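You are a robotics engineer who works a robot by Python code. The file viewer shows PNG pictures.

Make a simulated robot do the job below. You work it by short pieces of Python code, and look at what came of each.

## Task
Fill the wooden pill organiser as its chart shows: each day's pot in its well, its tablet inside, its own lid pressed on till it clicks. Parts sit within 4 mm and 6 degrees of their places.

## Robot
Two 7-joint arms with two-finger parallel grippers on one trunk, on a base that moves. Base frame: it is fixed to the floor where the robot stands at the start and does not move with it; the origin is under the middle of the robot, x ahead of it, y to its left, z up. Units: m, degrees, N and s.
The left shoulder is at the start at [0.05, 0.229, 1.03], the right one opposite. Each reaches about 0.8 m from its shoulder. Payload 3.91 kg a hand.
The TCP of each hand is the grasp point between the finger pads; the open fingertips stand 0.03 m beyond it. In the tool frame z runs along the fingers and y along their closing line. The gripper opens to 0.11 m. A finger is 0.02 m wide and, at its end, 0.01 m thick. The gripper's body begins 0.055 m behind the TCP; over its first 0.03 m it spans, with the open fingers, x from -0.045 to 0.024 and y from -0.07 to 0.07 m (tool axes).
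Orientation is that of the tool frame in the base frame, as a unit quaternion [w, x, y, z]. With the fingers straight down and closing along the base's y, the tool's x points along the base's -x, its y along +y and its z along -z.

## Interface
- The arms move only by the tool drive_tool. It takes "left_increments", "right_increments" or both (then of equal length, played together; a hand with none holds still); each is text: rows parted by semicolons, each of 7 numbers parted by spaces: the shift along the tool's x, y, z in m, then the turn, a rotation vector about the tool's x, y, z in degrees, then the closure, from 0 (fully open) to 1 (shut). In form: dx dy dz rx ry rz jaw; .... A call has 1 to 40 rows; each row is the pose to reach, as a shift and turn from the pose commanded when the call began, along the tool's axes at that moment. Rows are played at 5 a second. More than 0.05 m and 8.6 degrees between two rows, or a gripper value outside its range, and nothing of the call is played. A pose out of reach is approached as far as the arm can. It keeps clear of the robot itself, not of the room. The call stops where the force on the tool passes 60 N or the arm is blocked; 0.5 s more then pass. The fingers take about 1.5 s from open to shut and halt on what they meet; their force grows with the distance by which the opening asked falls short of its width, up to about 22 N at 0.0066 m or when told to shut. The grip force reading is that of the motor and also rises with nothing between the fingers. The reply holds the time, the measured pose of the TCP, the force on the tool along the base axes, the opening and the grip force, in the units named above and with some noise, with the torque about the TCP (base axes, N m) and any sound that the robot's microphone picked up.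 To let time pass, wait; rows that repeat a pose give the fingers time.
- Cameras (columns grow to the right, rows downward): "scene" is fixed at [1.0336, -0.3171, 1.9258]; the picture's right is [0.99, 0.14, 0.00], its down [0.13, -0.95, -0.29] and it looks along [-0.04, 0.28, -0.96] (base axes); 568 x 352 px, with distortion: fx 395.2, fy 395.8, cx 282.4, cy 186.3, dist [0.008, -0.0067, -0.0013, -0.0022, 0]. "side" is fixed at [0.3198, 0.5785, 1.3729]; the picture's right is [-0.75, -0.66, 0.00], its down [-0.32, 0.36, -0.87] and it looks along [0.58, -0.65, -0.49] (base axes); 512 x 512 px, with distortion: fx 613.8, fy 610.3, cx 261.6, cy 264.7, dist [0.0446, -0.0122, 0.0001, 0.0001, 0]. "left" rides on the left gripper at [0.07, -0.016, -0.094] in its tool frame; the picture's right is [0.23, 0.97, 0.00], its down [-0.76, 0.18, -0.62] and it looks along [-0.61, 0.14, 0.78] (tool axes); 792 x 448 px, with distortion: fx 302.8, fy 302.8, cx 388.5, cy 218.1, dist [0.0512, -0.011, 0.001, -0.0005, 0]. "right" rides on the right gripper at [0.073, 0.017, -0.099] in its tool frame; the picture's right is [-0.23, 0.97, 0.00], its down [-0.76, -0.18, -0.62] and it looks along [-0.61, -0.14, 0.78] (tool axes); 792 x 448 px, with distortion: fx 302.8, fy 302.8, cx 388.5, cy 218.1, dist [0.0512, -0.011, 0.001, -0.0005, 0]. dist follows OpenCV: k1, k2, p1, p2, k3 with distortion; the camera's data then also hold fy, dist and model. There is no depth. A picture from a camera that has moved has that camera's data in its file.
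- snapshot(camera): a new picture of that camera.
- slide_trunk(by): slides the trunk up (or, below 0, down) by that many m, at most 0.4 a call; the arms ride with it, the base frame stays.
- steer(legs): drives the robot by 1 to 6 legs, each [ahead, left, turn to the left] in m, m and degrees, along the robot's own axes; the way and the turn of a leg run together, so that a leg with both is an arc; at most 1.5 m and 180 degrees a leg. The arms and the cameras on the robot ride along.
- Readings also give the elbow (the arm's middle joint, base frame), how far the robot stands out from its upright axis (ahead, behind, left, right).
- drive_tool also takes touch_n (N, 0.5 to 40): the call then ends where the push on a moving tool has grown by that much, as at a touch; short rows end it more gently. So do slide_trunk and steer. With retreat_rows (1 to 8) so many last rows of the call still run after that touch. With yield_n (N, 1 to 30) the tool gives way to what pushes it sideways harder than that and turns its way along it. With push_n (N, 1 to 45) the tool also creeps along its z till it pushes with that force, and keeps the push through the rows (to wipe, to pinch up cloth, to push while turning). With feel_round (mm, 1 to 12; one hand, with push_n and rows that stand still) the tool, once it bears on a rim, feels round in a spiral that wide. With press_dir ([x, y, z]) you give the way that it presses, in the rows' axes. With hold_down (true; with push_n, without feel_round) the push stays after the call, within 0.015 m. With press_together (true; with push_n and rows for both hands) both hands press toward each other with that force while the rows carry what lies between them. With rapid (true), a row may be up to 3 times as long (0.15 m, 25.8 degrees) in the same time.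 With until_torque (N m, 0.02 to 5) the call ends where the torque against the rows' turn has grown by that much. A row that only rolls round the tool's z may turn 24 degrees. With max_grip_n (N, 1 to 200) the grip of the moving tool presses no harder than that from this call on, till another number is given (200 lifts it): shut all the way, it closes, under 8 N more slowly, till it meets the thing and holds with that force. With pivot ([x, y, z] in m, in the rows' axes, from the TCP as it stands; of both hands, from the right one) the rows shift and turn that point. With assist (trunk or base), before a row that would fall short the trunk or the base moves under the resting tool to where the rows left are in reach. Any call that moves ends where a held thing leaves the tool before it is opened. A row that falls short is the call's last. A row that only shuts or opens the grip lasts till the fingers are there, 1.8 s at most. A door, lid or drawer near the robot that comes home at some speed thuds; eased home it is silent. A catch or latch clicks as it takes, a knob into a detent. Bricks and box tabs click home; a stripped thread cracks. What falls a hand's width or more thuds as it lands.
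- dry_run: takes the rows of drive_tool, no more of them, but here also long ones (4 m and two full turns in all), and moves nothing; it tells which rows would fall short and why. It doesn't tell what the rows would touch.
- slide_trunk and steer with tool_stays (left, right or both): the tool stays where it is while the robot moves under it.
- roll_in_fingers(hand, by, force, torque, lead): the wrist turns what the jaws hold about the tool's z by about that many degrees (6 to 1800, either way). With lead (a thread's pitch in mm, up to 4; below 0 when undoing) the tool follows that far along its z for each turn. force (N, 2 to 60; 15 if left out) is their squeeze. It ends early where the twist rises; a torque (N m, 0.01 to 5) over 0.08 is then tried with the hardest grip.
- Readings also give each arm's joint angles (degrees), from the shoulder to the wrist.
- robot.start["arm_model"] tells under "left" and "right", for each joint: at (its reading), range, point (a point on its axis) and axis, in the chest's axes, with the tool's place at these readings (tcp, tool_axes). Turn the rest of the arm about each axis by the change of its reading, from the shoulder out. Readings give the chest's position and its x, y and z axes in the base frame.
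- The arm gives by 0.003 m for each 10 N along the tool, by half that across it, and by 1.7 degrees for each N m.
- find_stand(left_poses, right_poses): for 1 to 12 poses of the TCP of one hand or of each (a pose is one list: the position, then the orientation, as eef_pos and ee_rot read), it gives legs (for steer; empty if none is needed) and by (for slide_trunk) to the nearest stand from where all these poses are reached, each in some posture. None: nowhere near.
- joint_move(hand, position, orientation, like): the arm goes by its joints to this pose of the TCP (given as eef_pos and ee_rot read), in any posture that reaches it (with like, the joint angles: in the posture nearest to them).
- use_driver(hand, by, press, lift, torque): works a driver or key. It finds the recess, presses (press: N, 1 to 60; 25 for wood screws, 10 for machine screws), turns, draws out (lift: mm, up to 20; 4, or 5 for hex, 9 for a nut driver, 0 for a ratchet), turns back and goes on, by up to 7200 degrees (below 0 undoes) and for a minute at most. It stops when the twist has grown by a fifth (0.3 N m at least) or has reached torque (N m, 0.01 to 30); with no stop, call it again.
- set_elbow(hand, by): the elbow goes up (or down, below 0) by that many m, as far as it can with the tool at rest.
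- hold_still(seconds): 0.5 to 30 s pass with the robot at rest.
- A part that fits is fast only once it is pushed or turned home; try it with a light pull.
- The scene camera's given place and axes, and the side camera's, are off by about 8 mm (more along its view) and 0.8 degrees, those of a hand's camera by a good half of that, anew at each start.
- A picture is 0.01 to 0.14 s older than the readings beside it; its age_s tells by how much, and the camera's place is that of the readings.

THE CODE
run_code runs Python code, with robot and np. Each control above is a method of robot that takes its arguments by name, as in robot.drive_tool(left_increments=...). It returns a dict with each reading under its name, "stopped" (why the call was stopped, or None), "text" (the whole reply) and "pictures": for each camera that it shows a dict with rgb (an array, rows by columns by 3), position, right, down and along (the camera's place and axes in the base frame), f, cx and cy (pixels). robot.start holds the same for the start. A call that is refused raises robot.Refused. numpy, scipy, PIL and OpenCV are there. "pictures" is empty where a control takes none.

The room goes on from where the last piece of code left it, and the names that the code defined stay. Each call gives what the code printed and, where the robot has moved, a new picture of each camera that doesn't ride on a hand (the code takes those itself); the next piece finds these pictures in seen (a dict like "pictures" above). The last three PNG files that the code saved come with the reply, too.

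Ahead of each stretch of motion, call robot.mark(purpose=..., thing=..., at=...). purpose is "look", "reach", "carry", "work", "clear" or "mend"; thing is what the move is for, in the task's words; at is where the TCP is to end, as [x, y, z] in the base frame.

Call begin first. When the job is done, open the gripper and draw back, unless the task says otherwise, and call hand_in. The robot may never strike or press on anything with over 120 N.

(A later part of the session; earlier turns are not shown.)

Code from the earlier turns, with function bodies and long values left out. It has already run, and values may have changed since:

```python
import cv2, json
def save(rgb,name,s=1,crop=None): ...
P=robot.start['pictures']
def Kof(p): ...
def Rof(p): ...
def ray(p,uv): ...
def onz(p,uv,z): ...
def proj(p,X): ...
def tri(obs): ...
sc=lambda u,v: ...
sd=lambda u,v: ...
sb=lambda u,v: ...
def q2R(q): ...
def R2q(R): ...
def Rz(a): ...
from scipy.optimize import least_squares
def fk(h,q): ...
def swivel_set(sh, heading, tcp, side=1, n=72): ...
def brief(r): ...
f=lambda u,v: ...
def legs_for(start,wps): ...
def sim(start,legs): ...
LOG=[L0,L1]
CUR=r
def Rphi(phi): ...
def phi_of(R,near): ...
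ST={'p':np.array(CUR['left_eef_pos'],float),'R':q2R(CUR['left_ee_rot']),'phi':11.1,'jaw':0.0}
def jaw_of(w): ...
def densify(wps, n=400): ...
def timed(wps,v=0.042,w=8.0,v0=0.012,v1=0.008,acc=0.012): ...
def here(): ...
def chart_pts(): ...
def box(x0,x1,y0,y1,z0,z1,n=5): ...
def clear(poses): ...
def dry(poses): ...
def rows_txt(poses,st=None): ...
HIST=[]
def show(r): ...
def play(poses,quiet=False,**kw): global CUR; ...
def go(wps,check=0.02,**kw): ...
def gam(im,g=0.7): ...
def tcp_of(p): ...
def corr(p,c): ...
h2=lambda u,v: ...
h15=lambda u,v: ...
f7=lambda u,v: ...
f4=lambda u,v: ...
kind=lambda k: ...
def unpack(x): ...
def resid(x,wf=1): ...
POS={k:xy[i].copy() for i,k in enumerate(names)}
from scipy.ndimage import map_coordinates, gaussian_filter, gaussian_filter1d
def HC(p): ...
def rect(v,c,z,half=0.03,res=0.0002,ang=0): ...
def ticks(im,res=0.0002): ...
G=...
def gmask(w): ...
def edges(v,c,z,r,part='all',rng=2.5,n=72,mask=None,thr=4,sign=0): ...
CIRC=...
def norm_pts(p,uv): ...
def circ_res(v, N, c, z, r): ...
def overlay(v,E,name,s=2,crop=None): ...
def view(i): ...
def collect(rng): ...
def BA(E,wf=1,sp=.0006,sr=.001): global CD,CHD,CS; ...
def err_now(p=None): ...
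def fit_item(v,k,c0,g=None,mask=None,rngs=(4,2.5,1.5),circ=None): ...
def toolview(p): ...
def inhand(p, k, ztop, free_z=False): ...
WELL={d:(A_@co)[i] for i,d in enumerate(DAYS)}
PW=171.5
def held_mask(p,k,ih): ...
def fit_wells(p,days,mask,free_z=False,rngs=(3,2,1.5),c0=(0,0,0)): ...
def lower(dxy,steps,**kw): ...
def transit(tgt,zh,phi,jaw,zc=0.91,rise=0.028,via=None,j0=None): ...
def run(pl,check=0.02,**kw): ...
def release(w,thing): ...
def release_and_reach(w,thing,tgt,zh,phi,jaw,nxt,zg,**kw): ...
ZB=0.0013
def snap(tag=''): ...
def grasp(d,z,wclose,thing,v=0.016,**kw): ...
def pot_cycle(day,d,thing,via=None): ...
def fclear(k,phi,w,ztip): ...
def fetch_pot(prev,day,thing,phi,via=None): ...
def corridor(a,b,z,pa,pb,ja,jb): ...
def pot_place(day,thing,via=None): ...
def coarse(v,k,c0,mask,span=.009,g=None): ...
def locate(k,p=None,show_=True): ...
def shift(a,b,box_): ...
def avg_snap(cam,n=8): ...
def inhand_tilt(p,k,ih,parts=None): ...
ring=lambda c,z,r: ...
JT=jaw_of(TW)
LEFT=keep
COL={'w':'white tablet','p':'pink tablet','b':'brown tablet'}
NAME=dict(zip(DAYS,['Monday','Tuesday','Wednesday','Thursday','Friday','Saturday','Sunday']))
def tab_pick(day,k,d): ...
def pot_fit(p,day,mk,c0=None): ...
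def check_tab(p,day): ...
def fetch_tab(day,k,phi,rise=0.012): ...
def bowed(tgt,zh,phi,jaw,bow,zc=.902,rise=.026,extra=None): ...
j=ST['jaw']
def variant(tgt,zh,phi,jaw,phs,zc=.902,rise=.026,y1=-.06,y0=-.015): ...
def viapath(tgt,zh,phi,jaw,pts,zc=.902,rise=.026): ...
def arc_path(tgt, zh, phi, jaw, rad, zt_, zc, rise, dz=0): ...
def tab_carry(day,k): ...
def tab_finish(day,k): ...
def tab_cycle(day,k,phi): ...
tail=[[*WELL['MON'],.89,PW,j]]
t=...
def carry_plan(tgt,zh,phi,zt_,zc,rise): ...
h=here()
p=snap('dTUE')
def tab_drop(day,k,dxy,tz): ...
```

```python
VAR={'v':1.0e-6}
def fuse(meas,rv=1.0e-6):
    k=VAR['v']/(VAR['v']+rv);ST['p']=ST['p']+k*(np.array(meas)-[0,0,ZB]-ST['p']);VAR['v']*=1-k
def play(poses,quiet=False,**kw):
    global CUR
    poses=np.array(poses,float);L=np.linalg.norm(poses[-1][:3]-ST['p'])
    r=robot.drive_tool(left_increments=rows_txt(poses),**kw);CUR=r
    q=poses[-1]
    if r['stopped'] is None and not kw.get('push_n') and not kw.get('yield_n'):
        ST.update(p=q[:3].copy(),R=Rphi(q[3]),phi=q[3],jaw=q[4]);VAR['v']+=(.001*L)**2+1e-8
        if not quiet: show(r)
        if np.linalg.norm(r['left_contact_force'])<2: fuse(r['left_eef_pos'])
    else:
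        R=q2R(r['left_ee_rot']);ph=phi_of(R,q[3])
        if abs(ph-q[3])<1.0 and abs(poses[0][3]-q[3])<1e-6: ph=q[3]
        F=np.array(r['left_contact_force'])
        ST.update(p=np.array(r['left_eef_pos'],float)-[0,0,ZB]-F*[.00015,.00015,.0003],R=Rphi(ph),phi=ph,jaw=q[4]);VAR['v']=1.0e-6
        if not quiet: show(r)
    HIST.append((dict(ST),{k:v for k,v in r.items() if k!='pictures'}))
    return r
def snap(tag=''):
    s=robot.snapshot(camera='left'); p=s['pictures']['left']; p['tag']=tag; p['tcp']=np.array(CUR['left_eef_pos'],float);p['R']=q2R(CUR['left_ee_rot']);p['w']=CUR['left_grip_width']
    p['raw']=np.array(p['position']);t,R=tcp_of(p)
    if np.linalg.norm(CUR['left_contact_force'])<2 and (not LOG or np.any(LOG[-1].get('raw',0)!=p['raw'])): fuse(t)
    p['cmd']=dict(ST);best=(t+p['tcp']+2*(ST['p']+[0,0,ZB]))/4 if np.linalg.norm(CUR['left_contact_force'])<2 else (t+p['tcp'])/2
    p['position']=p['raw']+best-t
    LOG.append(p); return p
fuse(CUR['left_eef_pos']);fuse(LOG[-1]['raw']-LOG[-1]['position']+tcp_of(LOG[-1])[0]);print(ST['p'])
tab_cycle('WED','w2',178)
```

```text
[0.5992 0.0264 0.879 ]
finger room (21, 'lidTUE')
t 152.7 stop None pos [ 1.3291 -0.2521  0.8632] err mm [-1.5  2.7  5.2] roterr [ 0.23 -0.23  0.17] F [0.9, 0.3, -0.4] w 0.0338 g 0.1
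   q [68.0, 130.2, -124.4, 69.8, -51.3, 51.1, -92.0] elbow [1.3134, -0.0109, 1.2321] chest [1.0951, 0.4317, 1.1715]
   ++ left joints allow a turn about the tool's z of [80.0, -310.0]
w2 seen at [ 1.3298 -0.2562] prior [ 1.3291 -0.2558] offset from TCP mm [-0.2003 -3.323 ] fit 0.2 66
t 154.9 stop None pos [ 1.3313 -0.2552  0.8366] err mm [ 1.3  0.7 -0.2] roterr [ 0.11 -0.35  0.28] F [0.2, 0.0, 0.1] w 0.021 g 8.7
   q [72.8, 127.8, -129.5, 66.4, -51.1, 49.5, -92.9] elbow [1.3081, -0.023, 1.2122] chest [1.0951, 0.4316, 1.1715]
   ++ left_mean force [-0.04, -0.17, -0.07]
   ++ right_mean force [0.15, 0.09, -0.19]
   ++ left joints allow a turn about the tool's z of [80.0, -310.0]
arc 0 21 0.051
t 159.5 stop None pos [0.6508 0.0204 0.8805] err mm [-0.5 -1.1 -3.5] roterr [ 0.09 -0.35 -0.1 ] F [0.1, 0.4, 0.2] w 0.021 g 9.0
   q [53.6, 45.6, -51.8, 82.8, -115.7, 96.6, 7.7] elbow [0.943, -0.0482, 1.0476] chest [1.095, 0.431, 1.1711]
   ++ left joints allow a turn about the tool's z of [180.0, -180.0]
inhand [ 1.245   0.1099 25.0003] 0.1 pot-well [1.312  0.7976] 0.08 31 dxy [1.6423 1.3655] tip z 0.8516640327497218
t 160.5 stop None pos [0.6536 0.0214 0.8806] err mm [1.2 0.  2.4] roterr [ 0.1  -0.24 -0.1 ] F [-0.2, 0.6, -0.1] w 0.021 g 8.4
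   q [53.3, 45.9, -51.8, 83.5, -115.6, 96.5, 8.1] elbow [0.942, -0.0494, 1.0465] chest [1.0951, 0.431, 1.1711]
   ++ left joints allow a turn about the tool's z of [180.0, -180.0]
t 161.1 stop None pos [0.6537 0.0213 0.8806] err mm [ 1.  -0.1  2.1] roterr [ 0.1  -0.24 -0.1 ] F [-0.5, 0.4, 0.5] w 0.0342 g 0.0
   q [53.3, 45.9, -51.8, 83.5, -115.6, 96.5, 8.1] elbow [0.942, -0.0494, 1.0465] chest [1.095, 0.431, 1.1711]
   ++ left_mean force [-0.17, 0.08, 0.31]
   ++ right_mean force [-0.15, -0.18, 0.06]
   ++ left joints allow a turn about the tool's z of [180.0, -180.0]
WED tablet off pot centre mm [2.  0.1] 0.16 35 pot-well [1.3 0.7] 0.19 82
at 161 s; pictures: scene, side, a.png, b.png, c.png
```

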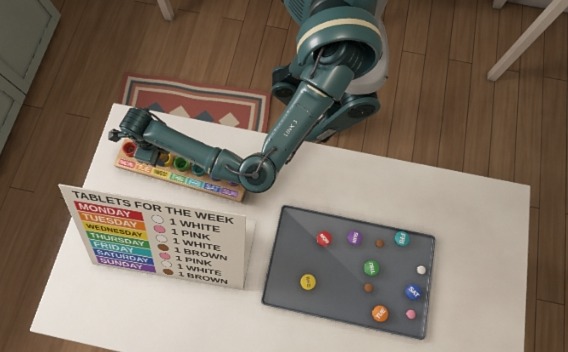

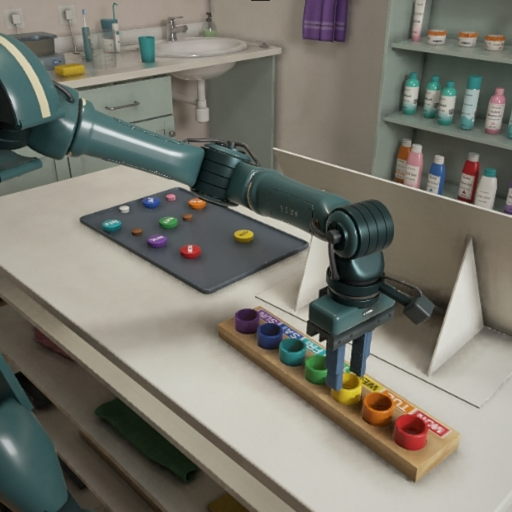

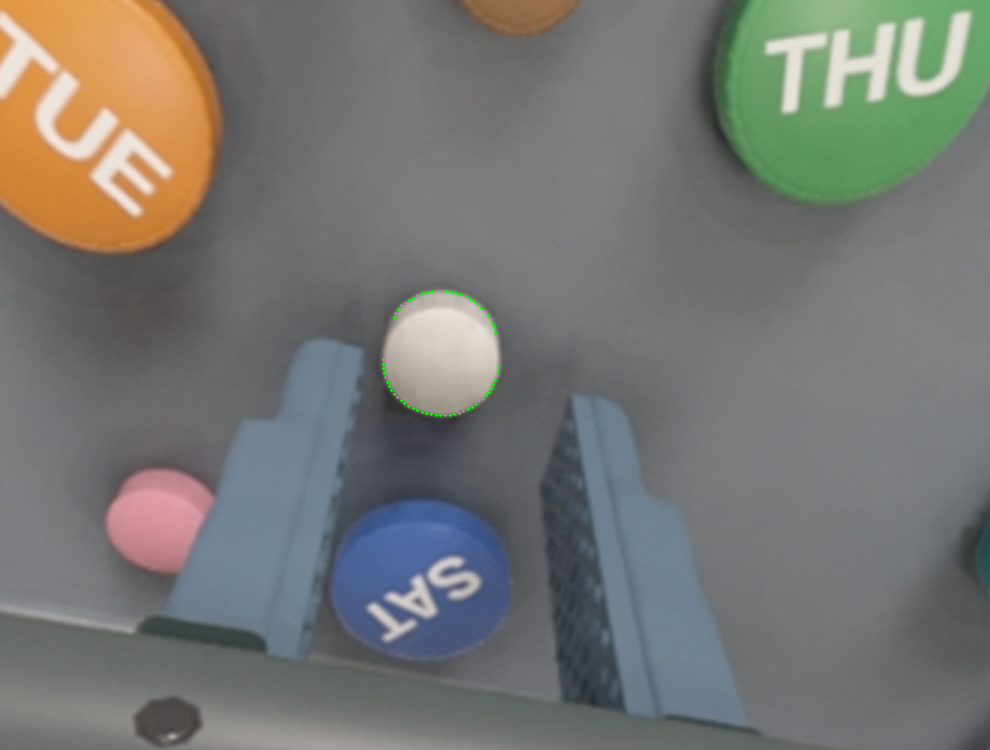

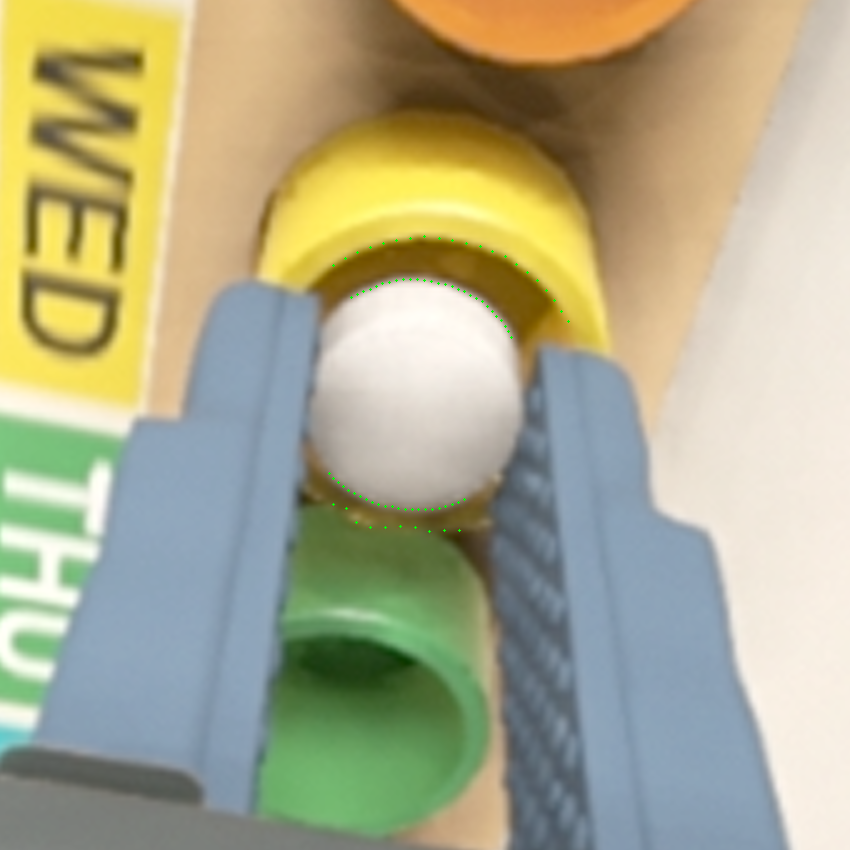

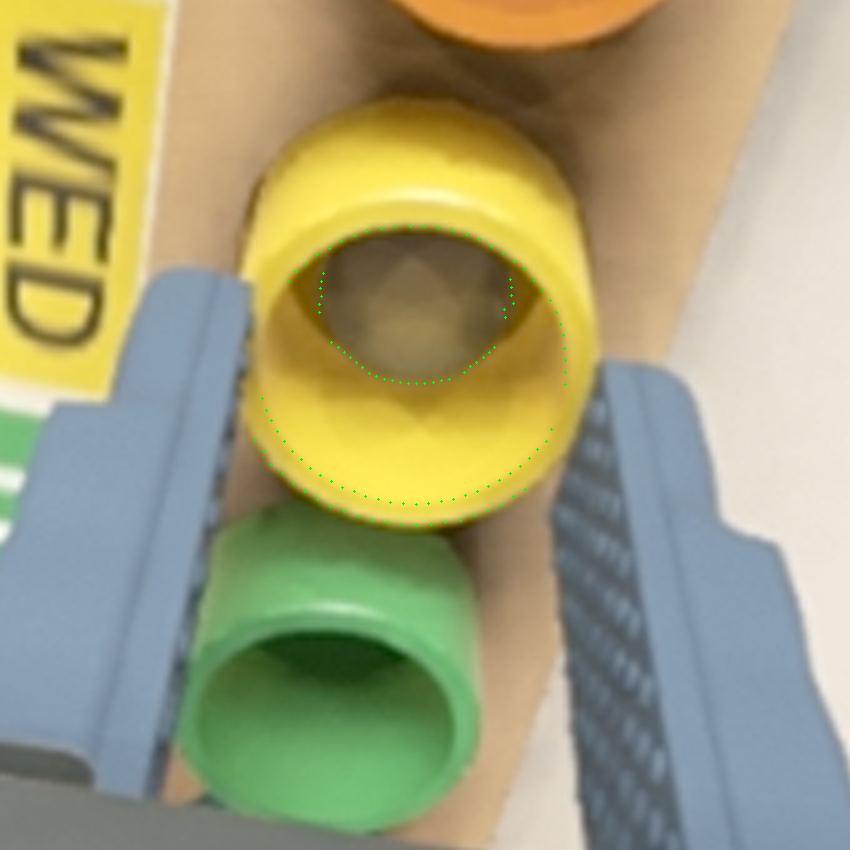

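```python
def ease(pl,fr=(.6,.87,.97,1.)):
    pl=np.array(pl);a,b=pl[-2],pl[-1];return np.vstack([pl[:-1],[a+(b-a)*f for f in fr]])
def run(pl,check=0.02,**kw):
    pl=np.array(pl)
    if len(pl)>11 and np.linalg.norm(pl[-1,:3]-pl[0,:3])>.1: pl=ease(pl,(.65,.92,1.))
    c=clear(pl);t=dry(pl)
    if c<check or 'every row' not in t or len(pl)>40: raise RuntimeError(f'clear {c} {t} n={len(pl)}')
    return play(pl,**kw)
def fuse(meas,rv=2.0e-6):
    k=VAR['v']/(VAR['v']+rv);ST['p']=ST['p']+k*np.clip(np.array(meas)-[0,0,ZB]-ST['p'],-.002,.002);VAR['v']*=1-k
tab_cycle('THU','b2',228)
```

```text
finger room (12, 'lidTHU')
t 166.0 stop None pos [ 1.2632 -0.2541  0.8612] err mm [0.5 0.8 3.2] roterr [-0.21 -0.09  0.05] F [0.6, 0.7, 0.8] w 0.0342 g 0.1
   q [55.4, 125.0, -118.5, 78.6, -46.5, 43.6, -34.2] elbow [1.278, -0.0377, 1.2583] chest [1.0946, 0.4321, 1.1726]
   ++ left joints allow a turn about the tool's z of [150.0, -260.0]
b2 seen at [ 1.2632 -0.2557] prior [ 1.2612 -0.2559] offset from TCP mm [ 0.0532 -1.1394] fit 0.22 65
t 168.0 stop None pos [ 1.264  -0.2543  0.8403] err mm [1.  1.3 3.5] roterr [-0.16 -0.2   0.05] F [-0.3, -0.1, 0.0] w 0.0209 g 8.6
   q [59.0, 122.7, -122.5, 76.4, -46.8, 42.2, -34.4] elbow [1.2753, -0.0423, 1.2419] chest [1.0936, 0.4298, 1.1719]
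   ++ left_mean force [-0.07, -0.12, 0.18]
   ++ right_mean force [0.04, -0.32, 0.17]
   ++ left joints allow a turn about the tool's z of [150.0, -260.0]
arc 0 19 0.04
t 172.4 stop None pos [0.7039 0.0132 0.8861] err mm [ 1.4 -0.6  2.1] roterr [-0.03 -0.34  0.24] F [0.7, -0.8, 0.0] w 0.0207 g 8.0
   q [48.7, 55.6, -51.2, 95.7, -111.5, 95.1, 12.2] elbow [0.9887, -0.0736, 1.0564] chest [1.0936, 0.4298, 1.172]
   ++ left joints allow a turn about the tool's z of [180.0, -170.0]
inhand [-0.4235 -0.1179 25.0007] 0.29 pot-well [0.7033 1.7173] 0.09 28 dxy [-2.0689  2.014 ] tip z 0.8556224113669774
t 173.4 stop None pos [0.7009 0.0139 0.877 ] err mm [-0.7 -1.1 -0.4] roterr [-0.03 -0.34  0.24] F [0.7, -0.1, 0.7] w 0.0207 g 8.2
   q [48.5, 54.7, -51.7, 94.9, -112.3, 94.4, 12.2] elbow [0.9865, -0.0718, 1.0534] chest [1.0937, 0.4298, 1.172]
   ++ left joints allow a turn about the tool's z of [180.0, -170.0]
t 174.0 stop None pos [0.7015 0.0151 0.8786] err mm [0.  0.3 1.5] roterr [-0.03 -0.34  0.24] F [-0.3, 0.7, -0.6] w 0.034 g 0.0
   q [48.5, 54.8, -51.7, 94.8, -112.2, 94.4, 12.1] elbow [0.989, -0.0742, 1.0528] chest [1.0936, 0.4298, 1.172]
   ++ left_mean force [0.18, -0.01, 0.29]
   ++ right_mean force [0.3, -0.2, -0.61]
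   ++ left joints allow a turn about the tool's z of [180.0, -170.0]
THU tablet off pot centre mm [0.4 0.6] 0.17 31 pot-well [1.3 1.4] 0.15 78
at 174 s; pictures: scene, side, a.png, b.png, c.png
```

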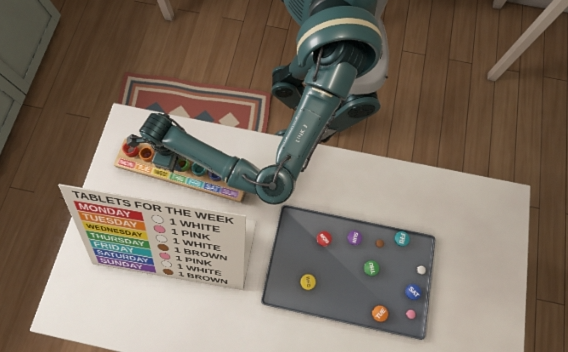

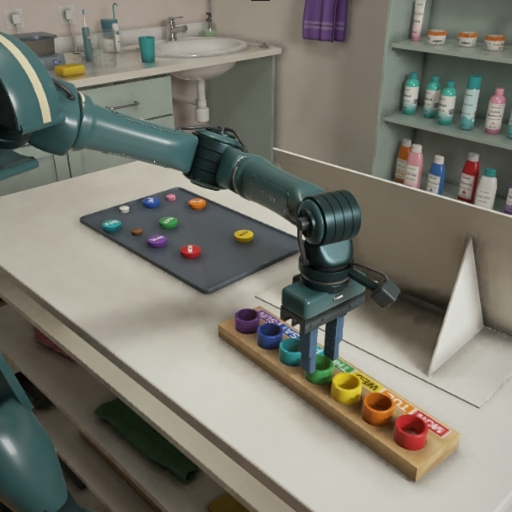

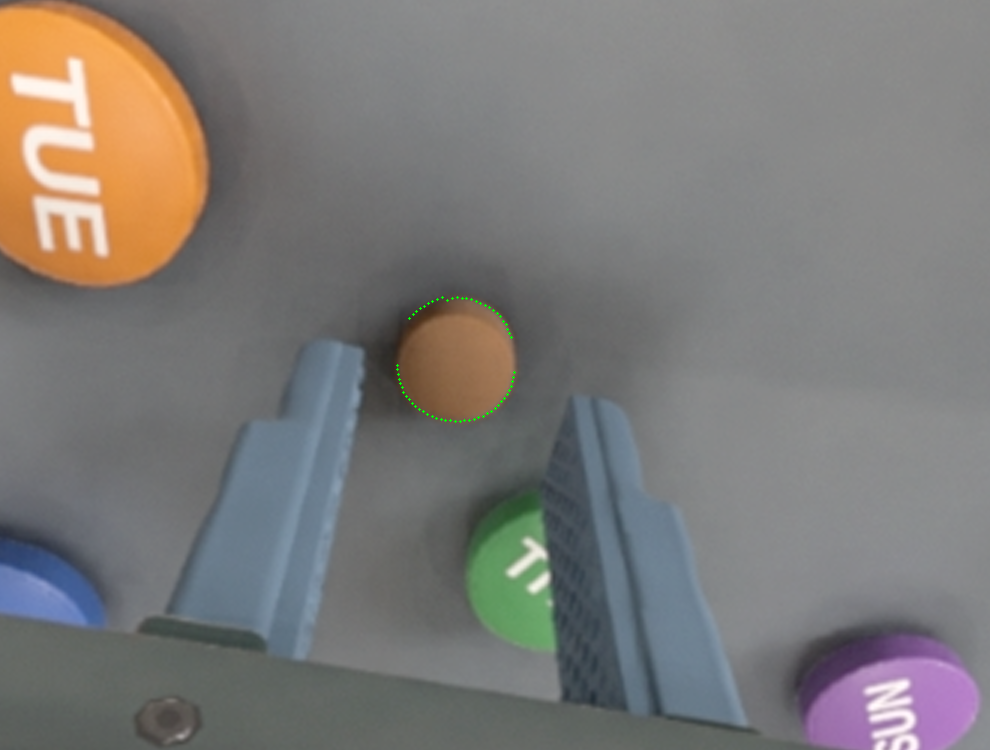

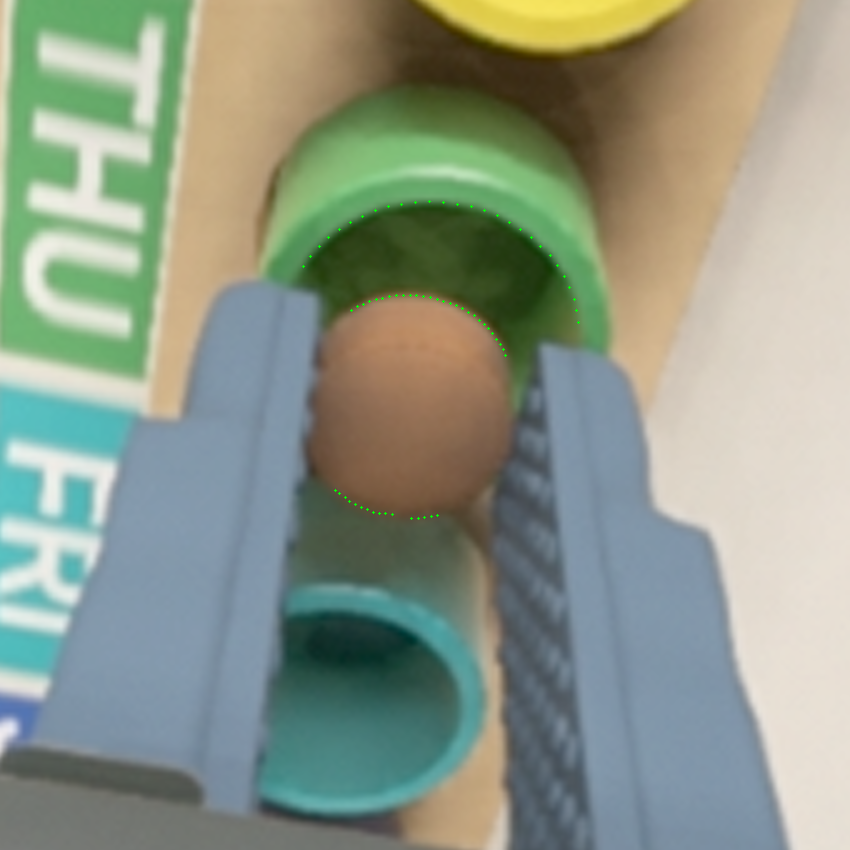

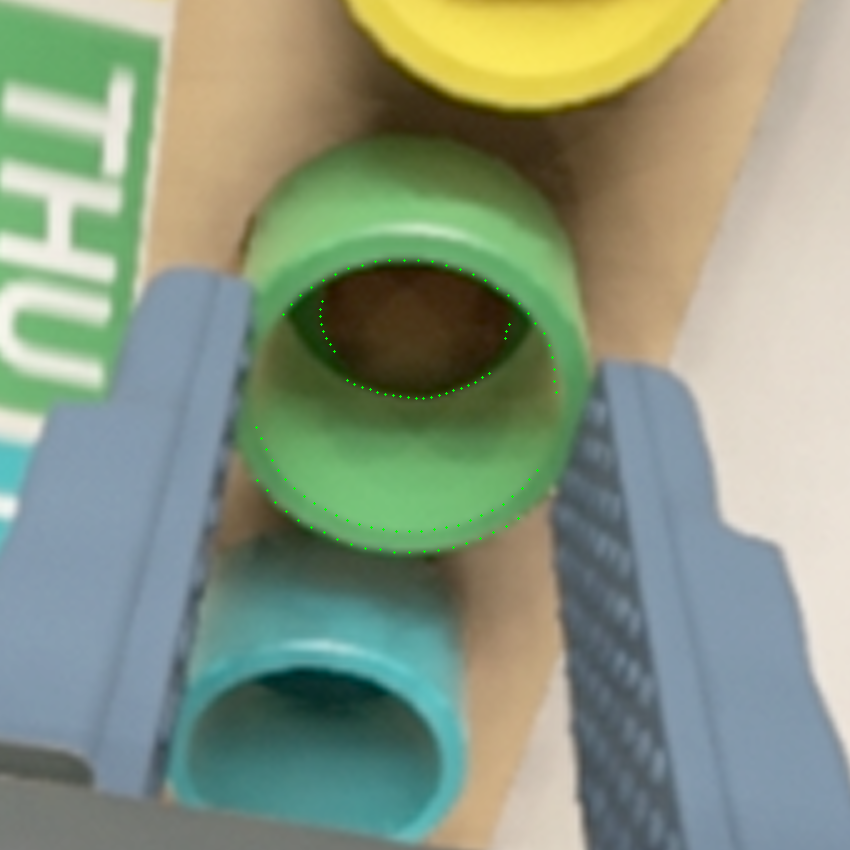

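```python
def tab_pick(day,k,d):
    r=grasp(d,0.8358,0.012,f'{COL[k[0]]} for {NAME[day]}',v=.012,max_grip_n=10);assert r['stopped'] is None and 0.018<r['left_grip_width']<0.024
    LEFT.discard(k)
pl=transit(POS['p2']+[.0015,.001],0.858,177,JT,zc=0.90,rise=.012);print(dry(np.vstack([pl,[*POS['p2']+[.003,-.003],.833,177,JT]])))
tab_cycle('FRI','p2',177)
```

```text
every row is in reach
finger room (8, 'lidSAT')
t 179.3 stop None pos [ 1.3807 -0.3056  0.8608] err mm [-1.1  1.5  2.8] roterr [-0.12 -0.23  0.25] F [0.0, -0.2, 0.4] w 0.034 g 0.2
   q [93.0, 122.6, -130.9, 34.6, -57.9, 67.8, -107.7] elbow [1.2895, -0.0361, 1.1527] chest [1.0952, 0.4316, 1.1735]
   ++ left joints allow a turn about the tool's z of [60.0, -280.0]
p2 seen at [ 1.3802 -0.3079] prior [ 1.3803 -0.3081] offset from TCP mm [-0.9279 -1.5624] fit 0.21 65
t 181.6 stop None pos [ 1.3828 -0.308   0.8367] err mm [ 2.2 -0.1  0.9] roterr [-0.12 -0.23  0.14] F [-0.9, -0.3, -0.2] w 0.0209 g 10.5
   q [103.5, 122.5, -131.4, 29.2, -66.8, 69.3, -108.7] elbow [1.2858, -0.0395, 1.1246] chest [1.0951, 0.4316, 1.173]
   ++ left_mean force [0.11, -0.31, -0.07]
   ++ right_mean force [0.09, 0.17, 0.13]
   ++ left joints allow a turn about the tool's z of [60.0, -280.0]
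arc 0 20 0.052
t 186.3 stop None pos [0.7515 0.0073 0.8848] err mm [-2.3  1.1  0.8] roterr [-0.25 -0.21  0.35] F [-0.4, 0.2, -1.0] w 0.0209 g 10.5
   q [66.2, 69.1, -79.5, 105.9, -101.4, 81.3, 17.6] elbow [1.029, -0.1051, 1.1217] chest [1.0953, 0.4306, 1.173]
   ++ left joints allow a turn about the tool's z of [190.0, -150.0]
inhand [ 0.2176  0.1023 25.0002] 0.1 pot-well [ 0.4255 -0.5944] 0.21 17 dxy [ 0.6652 -2.0937] tip z 0.8549043047624855
t 187.3 stop None pos [0.753  0.0035 0.8792] err mm [-0.6 -1.5  1.6] roterr [-0.25 -0.21  0.35] F [-0.6, 0.0, 0.4] w 0.0209 g 10.9
   q [65.6, 69.1, -79.7, 105.2, -101.8, 80.4, 17.1] elbow [1.0264, -0.1038, 1.1237] chest [1.0954, 0.4306, 1.173]
   ++ left joints allow a turn about the tool's z of [190.0, -150.0]
t 187.9 stop None pos [0.753  0.0035 0.8792] err mm [-0.5 -1.2  1.5] roterr [-0.25 -0.21  0.35] F [0.7, 0.3, 0.3] w 0.0337 g 0.0
   q [65.6, 69.1, -79.7, 105.3, -101.8, 80.4, 17.2] elbow [1.0264, -0.1038, 1.1237] chest [1.0953, 0.4306, 1.173]
   ++ left_mean force [-0.27, -0.11, 0.15]
   ++ right_mean force [0.03, -0.18, 0.23]
   ++ left joints allow a turn about the tool's z of [190.0, -150.0]
FRI tablet off pot centre mm [-0.4 -0.7] 0.11 34 pot-well [ 0.7 -0.8] 0.27 40
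at 188 s; pictures: scene, side, a.png, b.png, c.png
```

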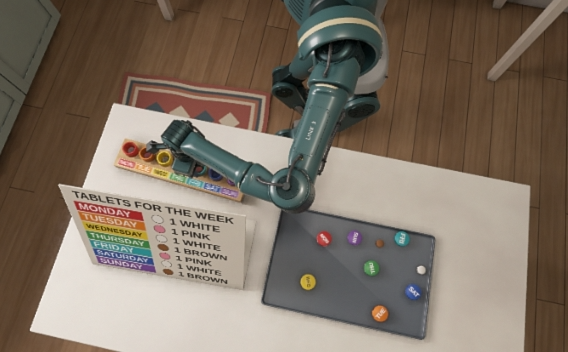

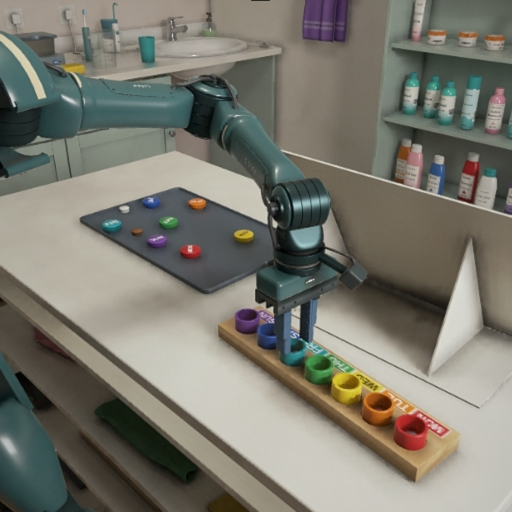

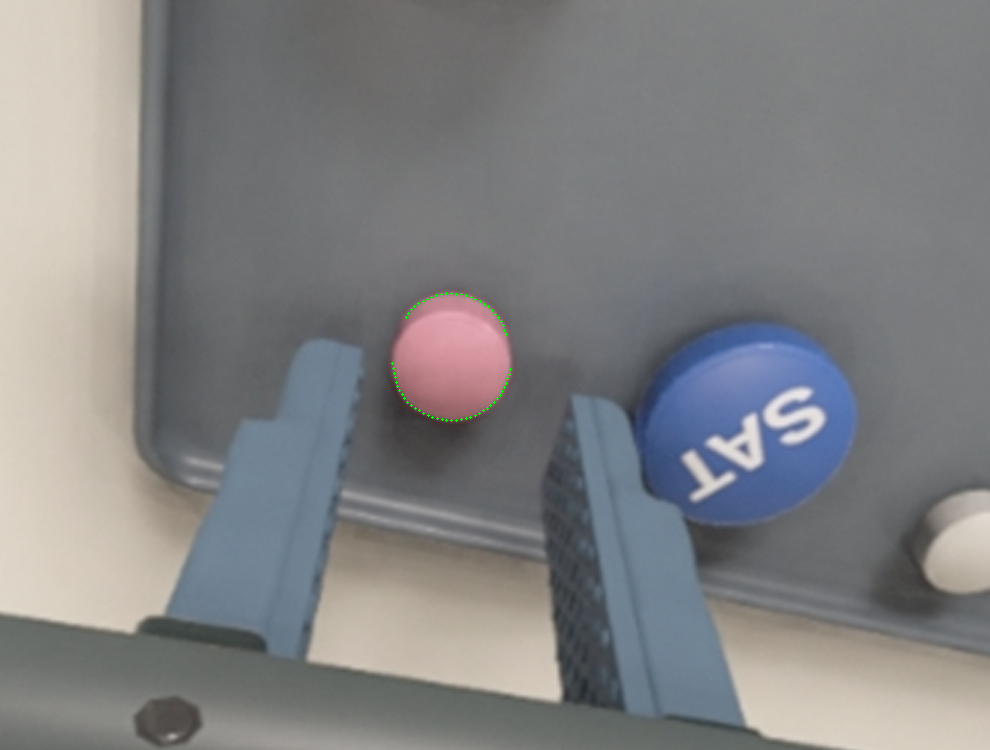

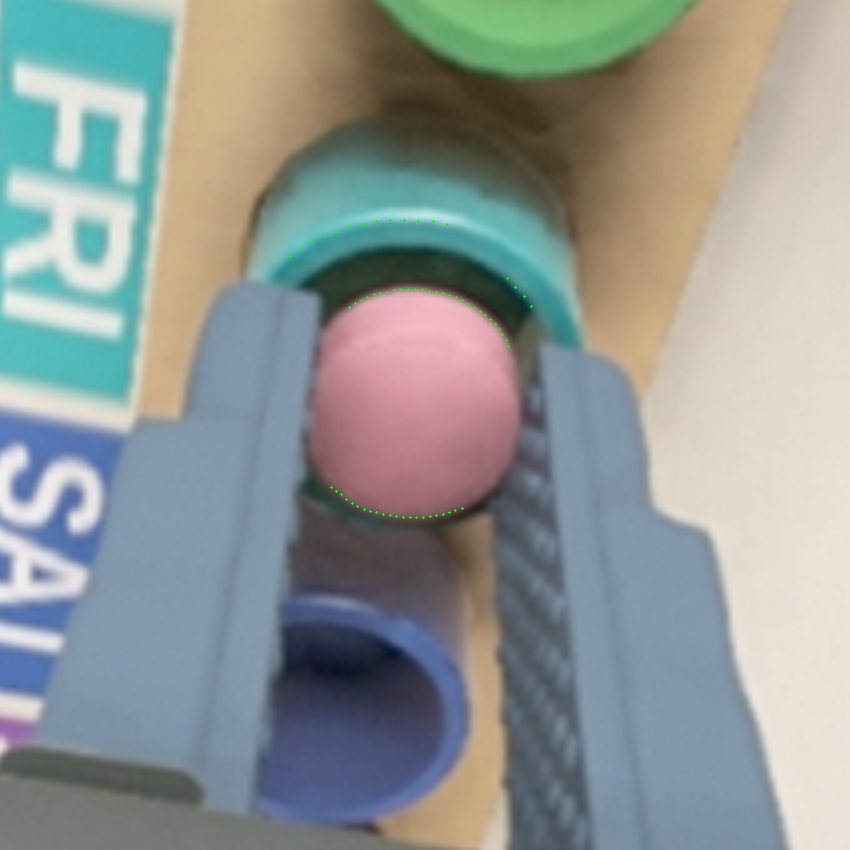

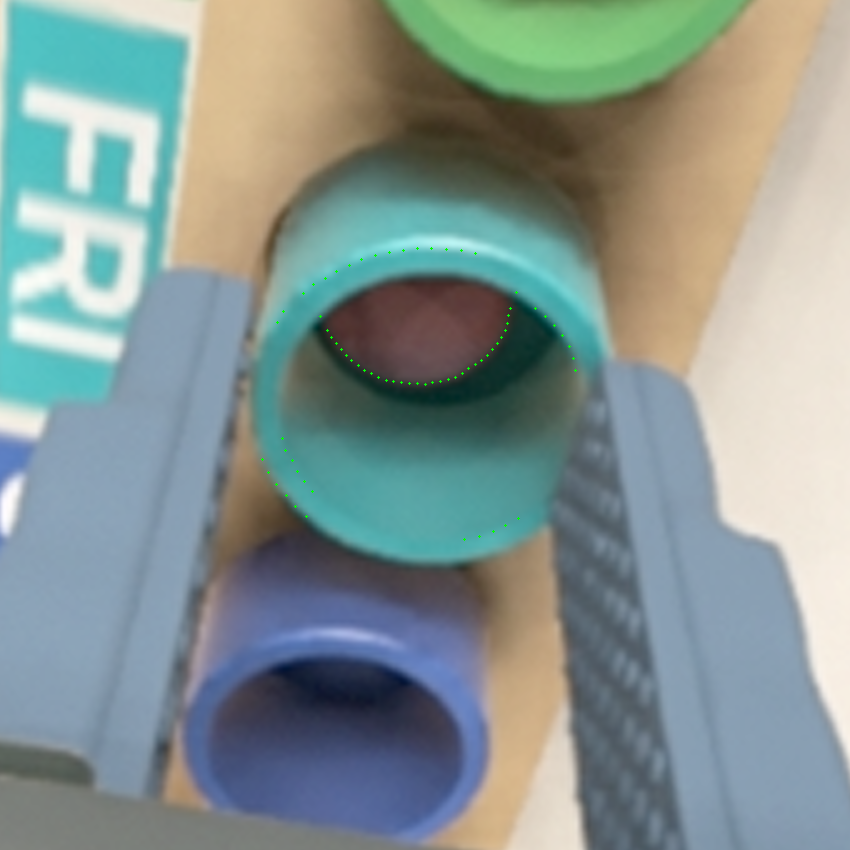

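```python
def pot_fit(p,day,mk,c0=None,free_z=False,span=.006):
    v=HC(p);c0=WELL[day]+[.001,.0007] if c0 is None else c0
    g=cv2.GaussianBlur(p['rgb'].astype(np.float32).mean(2),(0,0),.7);g=np.log(g+8)
    a_=np.linspace(0,2*np.pi,60,endpoint=False);u=np.stack([np.cos(a_),np.sin(a_),0*a_],1);C=np.array([*c0,G['zq']]);near=((C+G['rpi']*u-v['position'])[:,:2]*u[:,:2]).sum(1)<0;u=u[near]
    s=np.arange(-span,span+1e-6,.0004);O=np.stack(np.meshgrid(s,s,[0]),-1).reshape(-1,3)
    def samp(r):
        uv=proj(v,((C+r*u)[None]+O[:,None]).reshape(-1,3));return map_coordinates(g,[uv[:,1],uv[:,0]],order=1).reshape(len(O),-1),map_coordinates(mk,[uv[:,1],uv[:,0]],order=0).reshape(len(O),-1)
    (go_,m1),(gi,m2)=samp(G['rpi']+.0007),samp(G['rpi']-.0007);sc_=((go_-gi)*(m1==0)*(m2==0)).sum(1)
    c=np.r_[c0+O[sc_.argmax(),:2],0]
    for rng in(1.5,1.2):
        E=[(rk,edges(v,c[:2],G['zq']+c[2],G[rk],part,rng,n=120,mask=mk,sign=sg)) for rk,part,sg in(('rpi','all',1),('rpo','far',0))];E=[(rk,uv,norm_pts(v,uv)) for rk,uv in E if len(uv)>2]
        f=lambda c:np.concatenate([circ_res(v,N,c[:2],G['zq']+c[2],G[rk]) for rk,uv,N in E]+[[c[2]*(30 if free_z else 1e5)]])
        r_=least_squares(f,c,loss='soft_l1',f_scale=.3,x_scale=1e-3);c=r_.x
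    return (c if free_z else c[:2]),np.median(np.abs(r_.fun)),len(r_.fun),[e[1] for e in E]
for q in LOG[20:]:
    if q['tag'][0]=='d':
        check_tab(q,q['tag'][1:]);c,m,n,E=pot_fit(q,q['tag'][1:],gmask(q['w']),free_z=True);print('   free z',((c-[*WELL[q['tag'][1:]],0])*1e3).round(1),round(m,2),n)
p=LOG[-1];cq,_,_,_=pot_fit(p,'FRI',gmask(p['w']));c2,m,n,E=pot_fit(p,'SAT',gmask(p['w']),c0=WELL['SAT']+cq-WELL['FRI']);print('SAT pot',(c2-WELL['SAT'])*1e3,m,n)
D2=avg_snap('side',4);s_,cc=shift(P['side']['rgb'],D2,(395,458,440,485));u=np.array([417,470]);print(cc,(onz(view('side'),u+s_,.82)-onz(view('side'),u,.82))*1e3)
s_,cc=shift(P['side']['rgb'],D2,(212,322,232,350));u=np.array([222,335]);print(cc,(onz(view('side'),u+s_,.82)-onz(view('side'),u,.82))*1e3)
```

```text
MON tablet off pot centre mm [ 0.9 -0.6] 0.37 40 pot-well [-0.3  1.5] 0.11 91
   free z [-0.   1.5 -0.5] 0.09 91
TUE tablet off pot centre mm [-0.8 -1.2] 0.1 32 pot-well [-0.4 -0.9] 0.16 124
   free z [ 0.1 -0.9 -0.8] 0.1 126
WED tablet off pot centre mm [2.1 0.1] 0.2 38 pot-well [1.3 0.7] 0.1 87
   free z [ 1.4  0.8 -0.3] 0.09 87
THU tablet off pot centre mm [0.5 0.7] 0.18 31 pot-well [1.3 1.3] 0.09 85
   free z [ 1.6  1.3 -0.5] 0.09 85
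FRI tablet off pot centre mm [-2.7 -2.3] 0.1 32 pot-well [3.  0.8] 0.11 129
   free z [2.8 0.8 0.4] 0.1 130
SAT pot [1.4373 0.3489] 0.09719567083734362 92
0.9020516651068554 [0.0917 0.1728 0.    ]
0.9450860984666103 [ 0.8598 -0.6819  0.    ]
at 188 s; pictures: c.png
```

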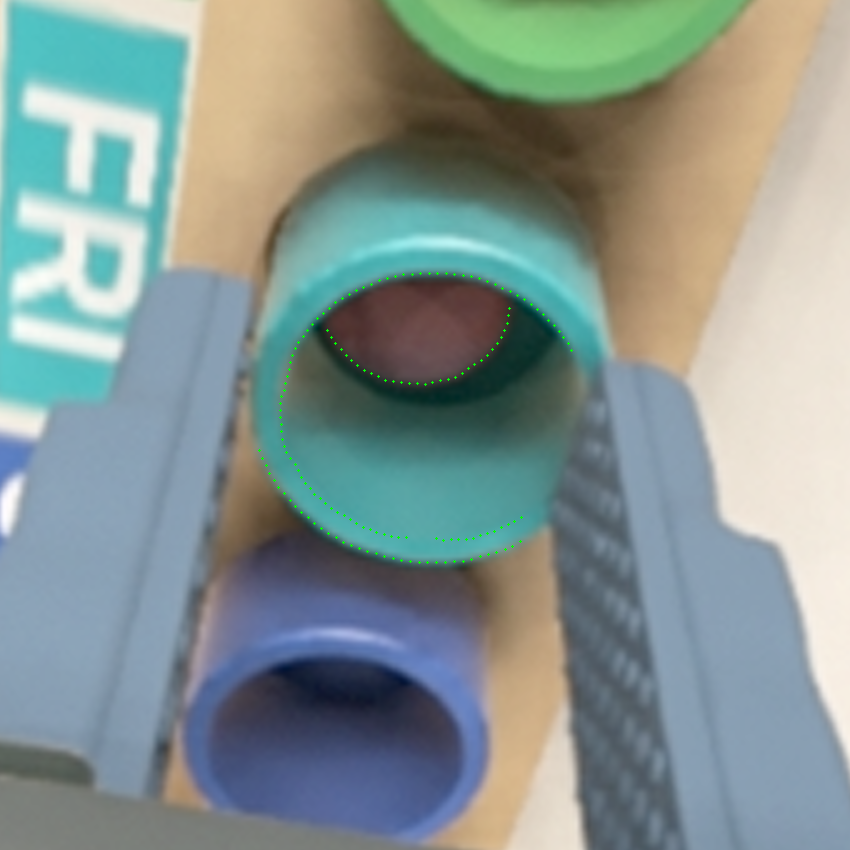

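```python
def check_prev(p,day):
    v=HC(p);mk=gmask(p['w']);cq,mq,nq,Eq=pot_fit(p,day,mk)
    m2=np.ones_like(mk);cv2.fillConvexPoly(m2,np.round(proj(v,ring(cq,G['zq'],G['rpi']-.001))).astype(np.int32),0)
    best=None
    for o in[(0,0),(.0025,0),(-.0025,0),(0,.0025),(0,-.0025),(-.002,-.002)]:
        try: c,m,n,E=fit_item(v,'tab',cq+o,mask=m2,circ=CIRC['tabin'],rngs=(4,3,2,1.5))
        except Exception: continue
        if best is None or n/(m+.2)>best[0]: best=(n/(m+.2),c,m,n,E)
    _,c,m,n,E=best;print(day,'from above: tablet off centre',((c-cq)*1e3).round(1),round(m,2),n);return E+Eq
tab_cycle('SAT','w3',176)
p=LOG[-1];E=check_prev(p,'FRI');overlay(p,E,'c.png',4,(290,0,490,260))
```

```text
finger room (13, 'rim')
t 192.7 stop None pos [ 1.4065 -0.1903  0.8587] err mm [ 2.  -0.7  0.7] roterr [ 0.11 -0.23 -0.24] F [-0.1, 0.6, 0.3] w 0.0337 g 0.1
   q [66.2, 138.6, -133.3, 73.3, -42.9, 45.5, -108.3] elbow [1.3391, 0.0296, 1.2464] chest [1.095, 0.4319, 1.1733]
   ++ left joints allow a turn about the tool's z of [70.0, -310.0]
w3 seen at [ 1.4042 -0.1894] prior [ 1.403  -0.1906] offset from TCP mm [-1.5767  0.3009] fit 0.1 66
t 194.8 stop None pos [ 1.4036 -0.1888  0.8376] err mm [-0.4  0.6  1.8] roterr [ 0.11 -0.23 -0.24] F [0.3, 0.2, -0.2] w 0.0215 g 8.3
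   q [69.6, 137.0, -136.5, 71.9, -43.4, 43.8, -107.9] elbow [1.3367, 0.0216, 1.2373] chest [1.095, 0.4319, 1.1733]
   ++ left_mean force [0.09, -0.03, -0.19]
   ++ right_mean force [0.17, -0.15, -0.12]
   ++ left joints allow a turn about the tool's z of [70.0, -300.0]
arc 0.4 19 0.041
t 199.4 stop None pos [ 0.8057 -0.002   0.8827] err mm [ 0.7 -0.5 -1.3] roterr [-0.13 -0.22 -0.1 ] F [0.5, 0.0, -0.5] w 0.0211 g 8.5
   q [-42.7, 133.7, 1.4, 115.2, -72.2, 35.3, 14.5] elbow [0.9741, -0.0544, 1.3167] chest [1.0951, 0.4319, 1.1735]
   ++ left joints allow a turn about the tool's z of [190.0, -170.0]
inhand [-0.0168  0.0279 25.0003] 0.1 pot-well [1.0444 1.0767] 0.09 41 dxy [-0.4354  0.5195] tip z 0.8546333153982242
t 200.6 stop None pos [ 0.8049 -0.0013  0.8782] err mm [ 0.  -0.2  0.4] roterr [-0.13 -0.22 -0.1 ] F [0.3, 0.7, 0.1] w 0.0211 g 8.5
   q [-44.2, 134.1, 1.8, 114.8, -72.7, 34.4, 15.2] elbow [0.9682, -0.056, 1.3162] chest [1.095, 0.4319, 1.1736]
   ++ left joints allow a turn about the tool's z of [190.0, -170.0]
t 201.2 stop None pos [ 0.8051 -0.0012  0.8783] err mm [ 0.2 -0.1  0.6] roterr [-0.13 -0.22 -0.1 ] F [1.1, -0.6, -0.1] w 0.034 g 0.0
   q [-44.2, 134.1, 1.7, 114.8, -72.7, 34.4, 15.2] elbow [0.9694, -0.0554, 1.3128] chest [1.095, 0.4319, 1.1735]
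   ++ left_mean force [-0.27, -0.02, 0.6]
   ++ right_mean force [-0.27, 0.48, 0.14]
   ++ left joints allow a turn about the tool's z of [190.0, -170.0]
SAT tablet off pot centre mm [1.3 0. ] 0.32 31 pot-well [1.5 0.4] 0.11 83
FRI from above: tablet off centre [-2.8 -2.4] 0.17 48
at 201 s; pictures: scene, side, a.png, b.png, c.png
```

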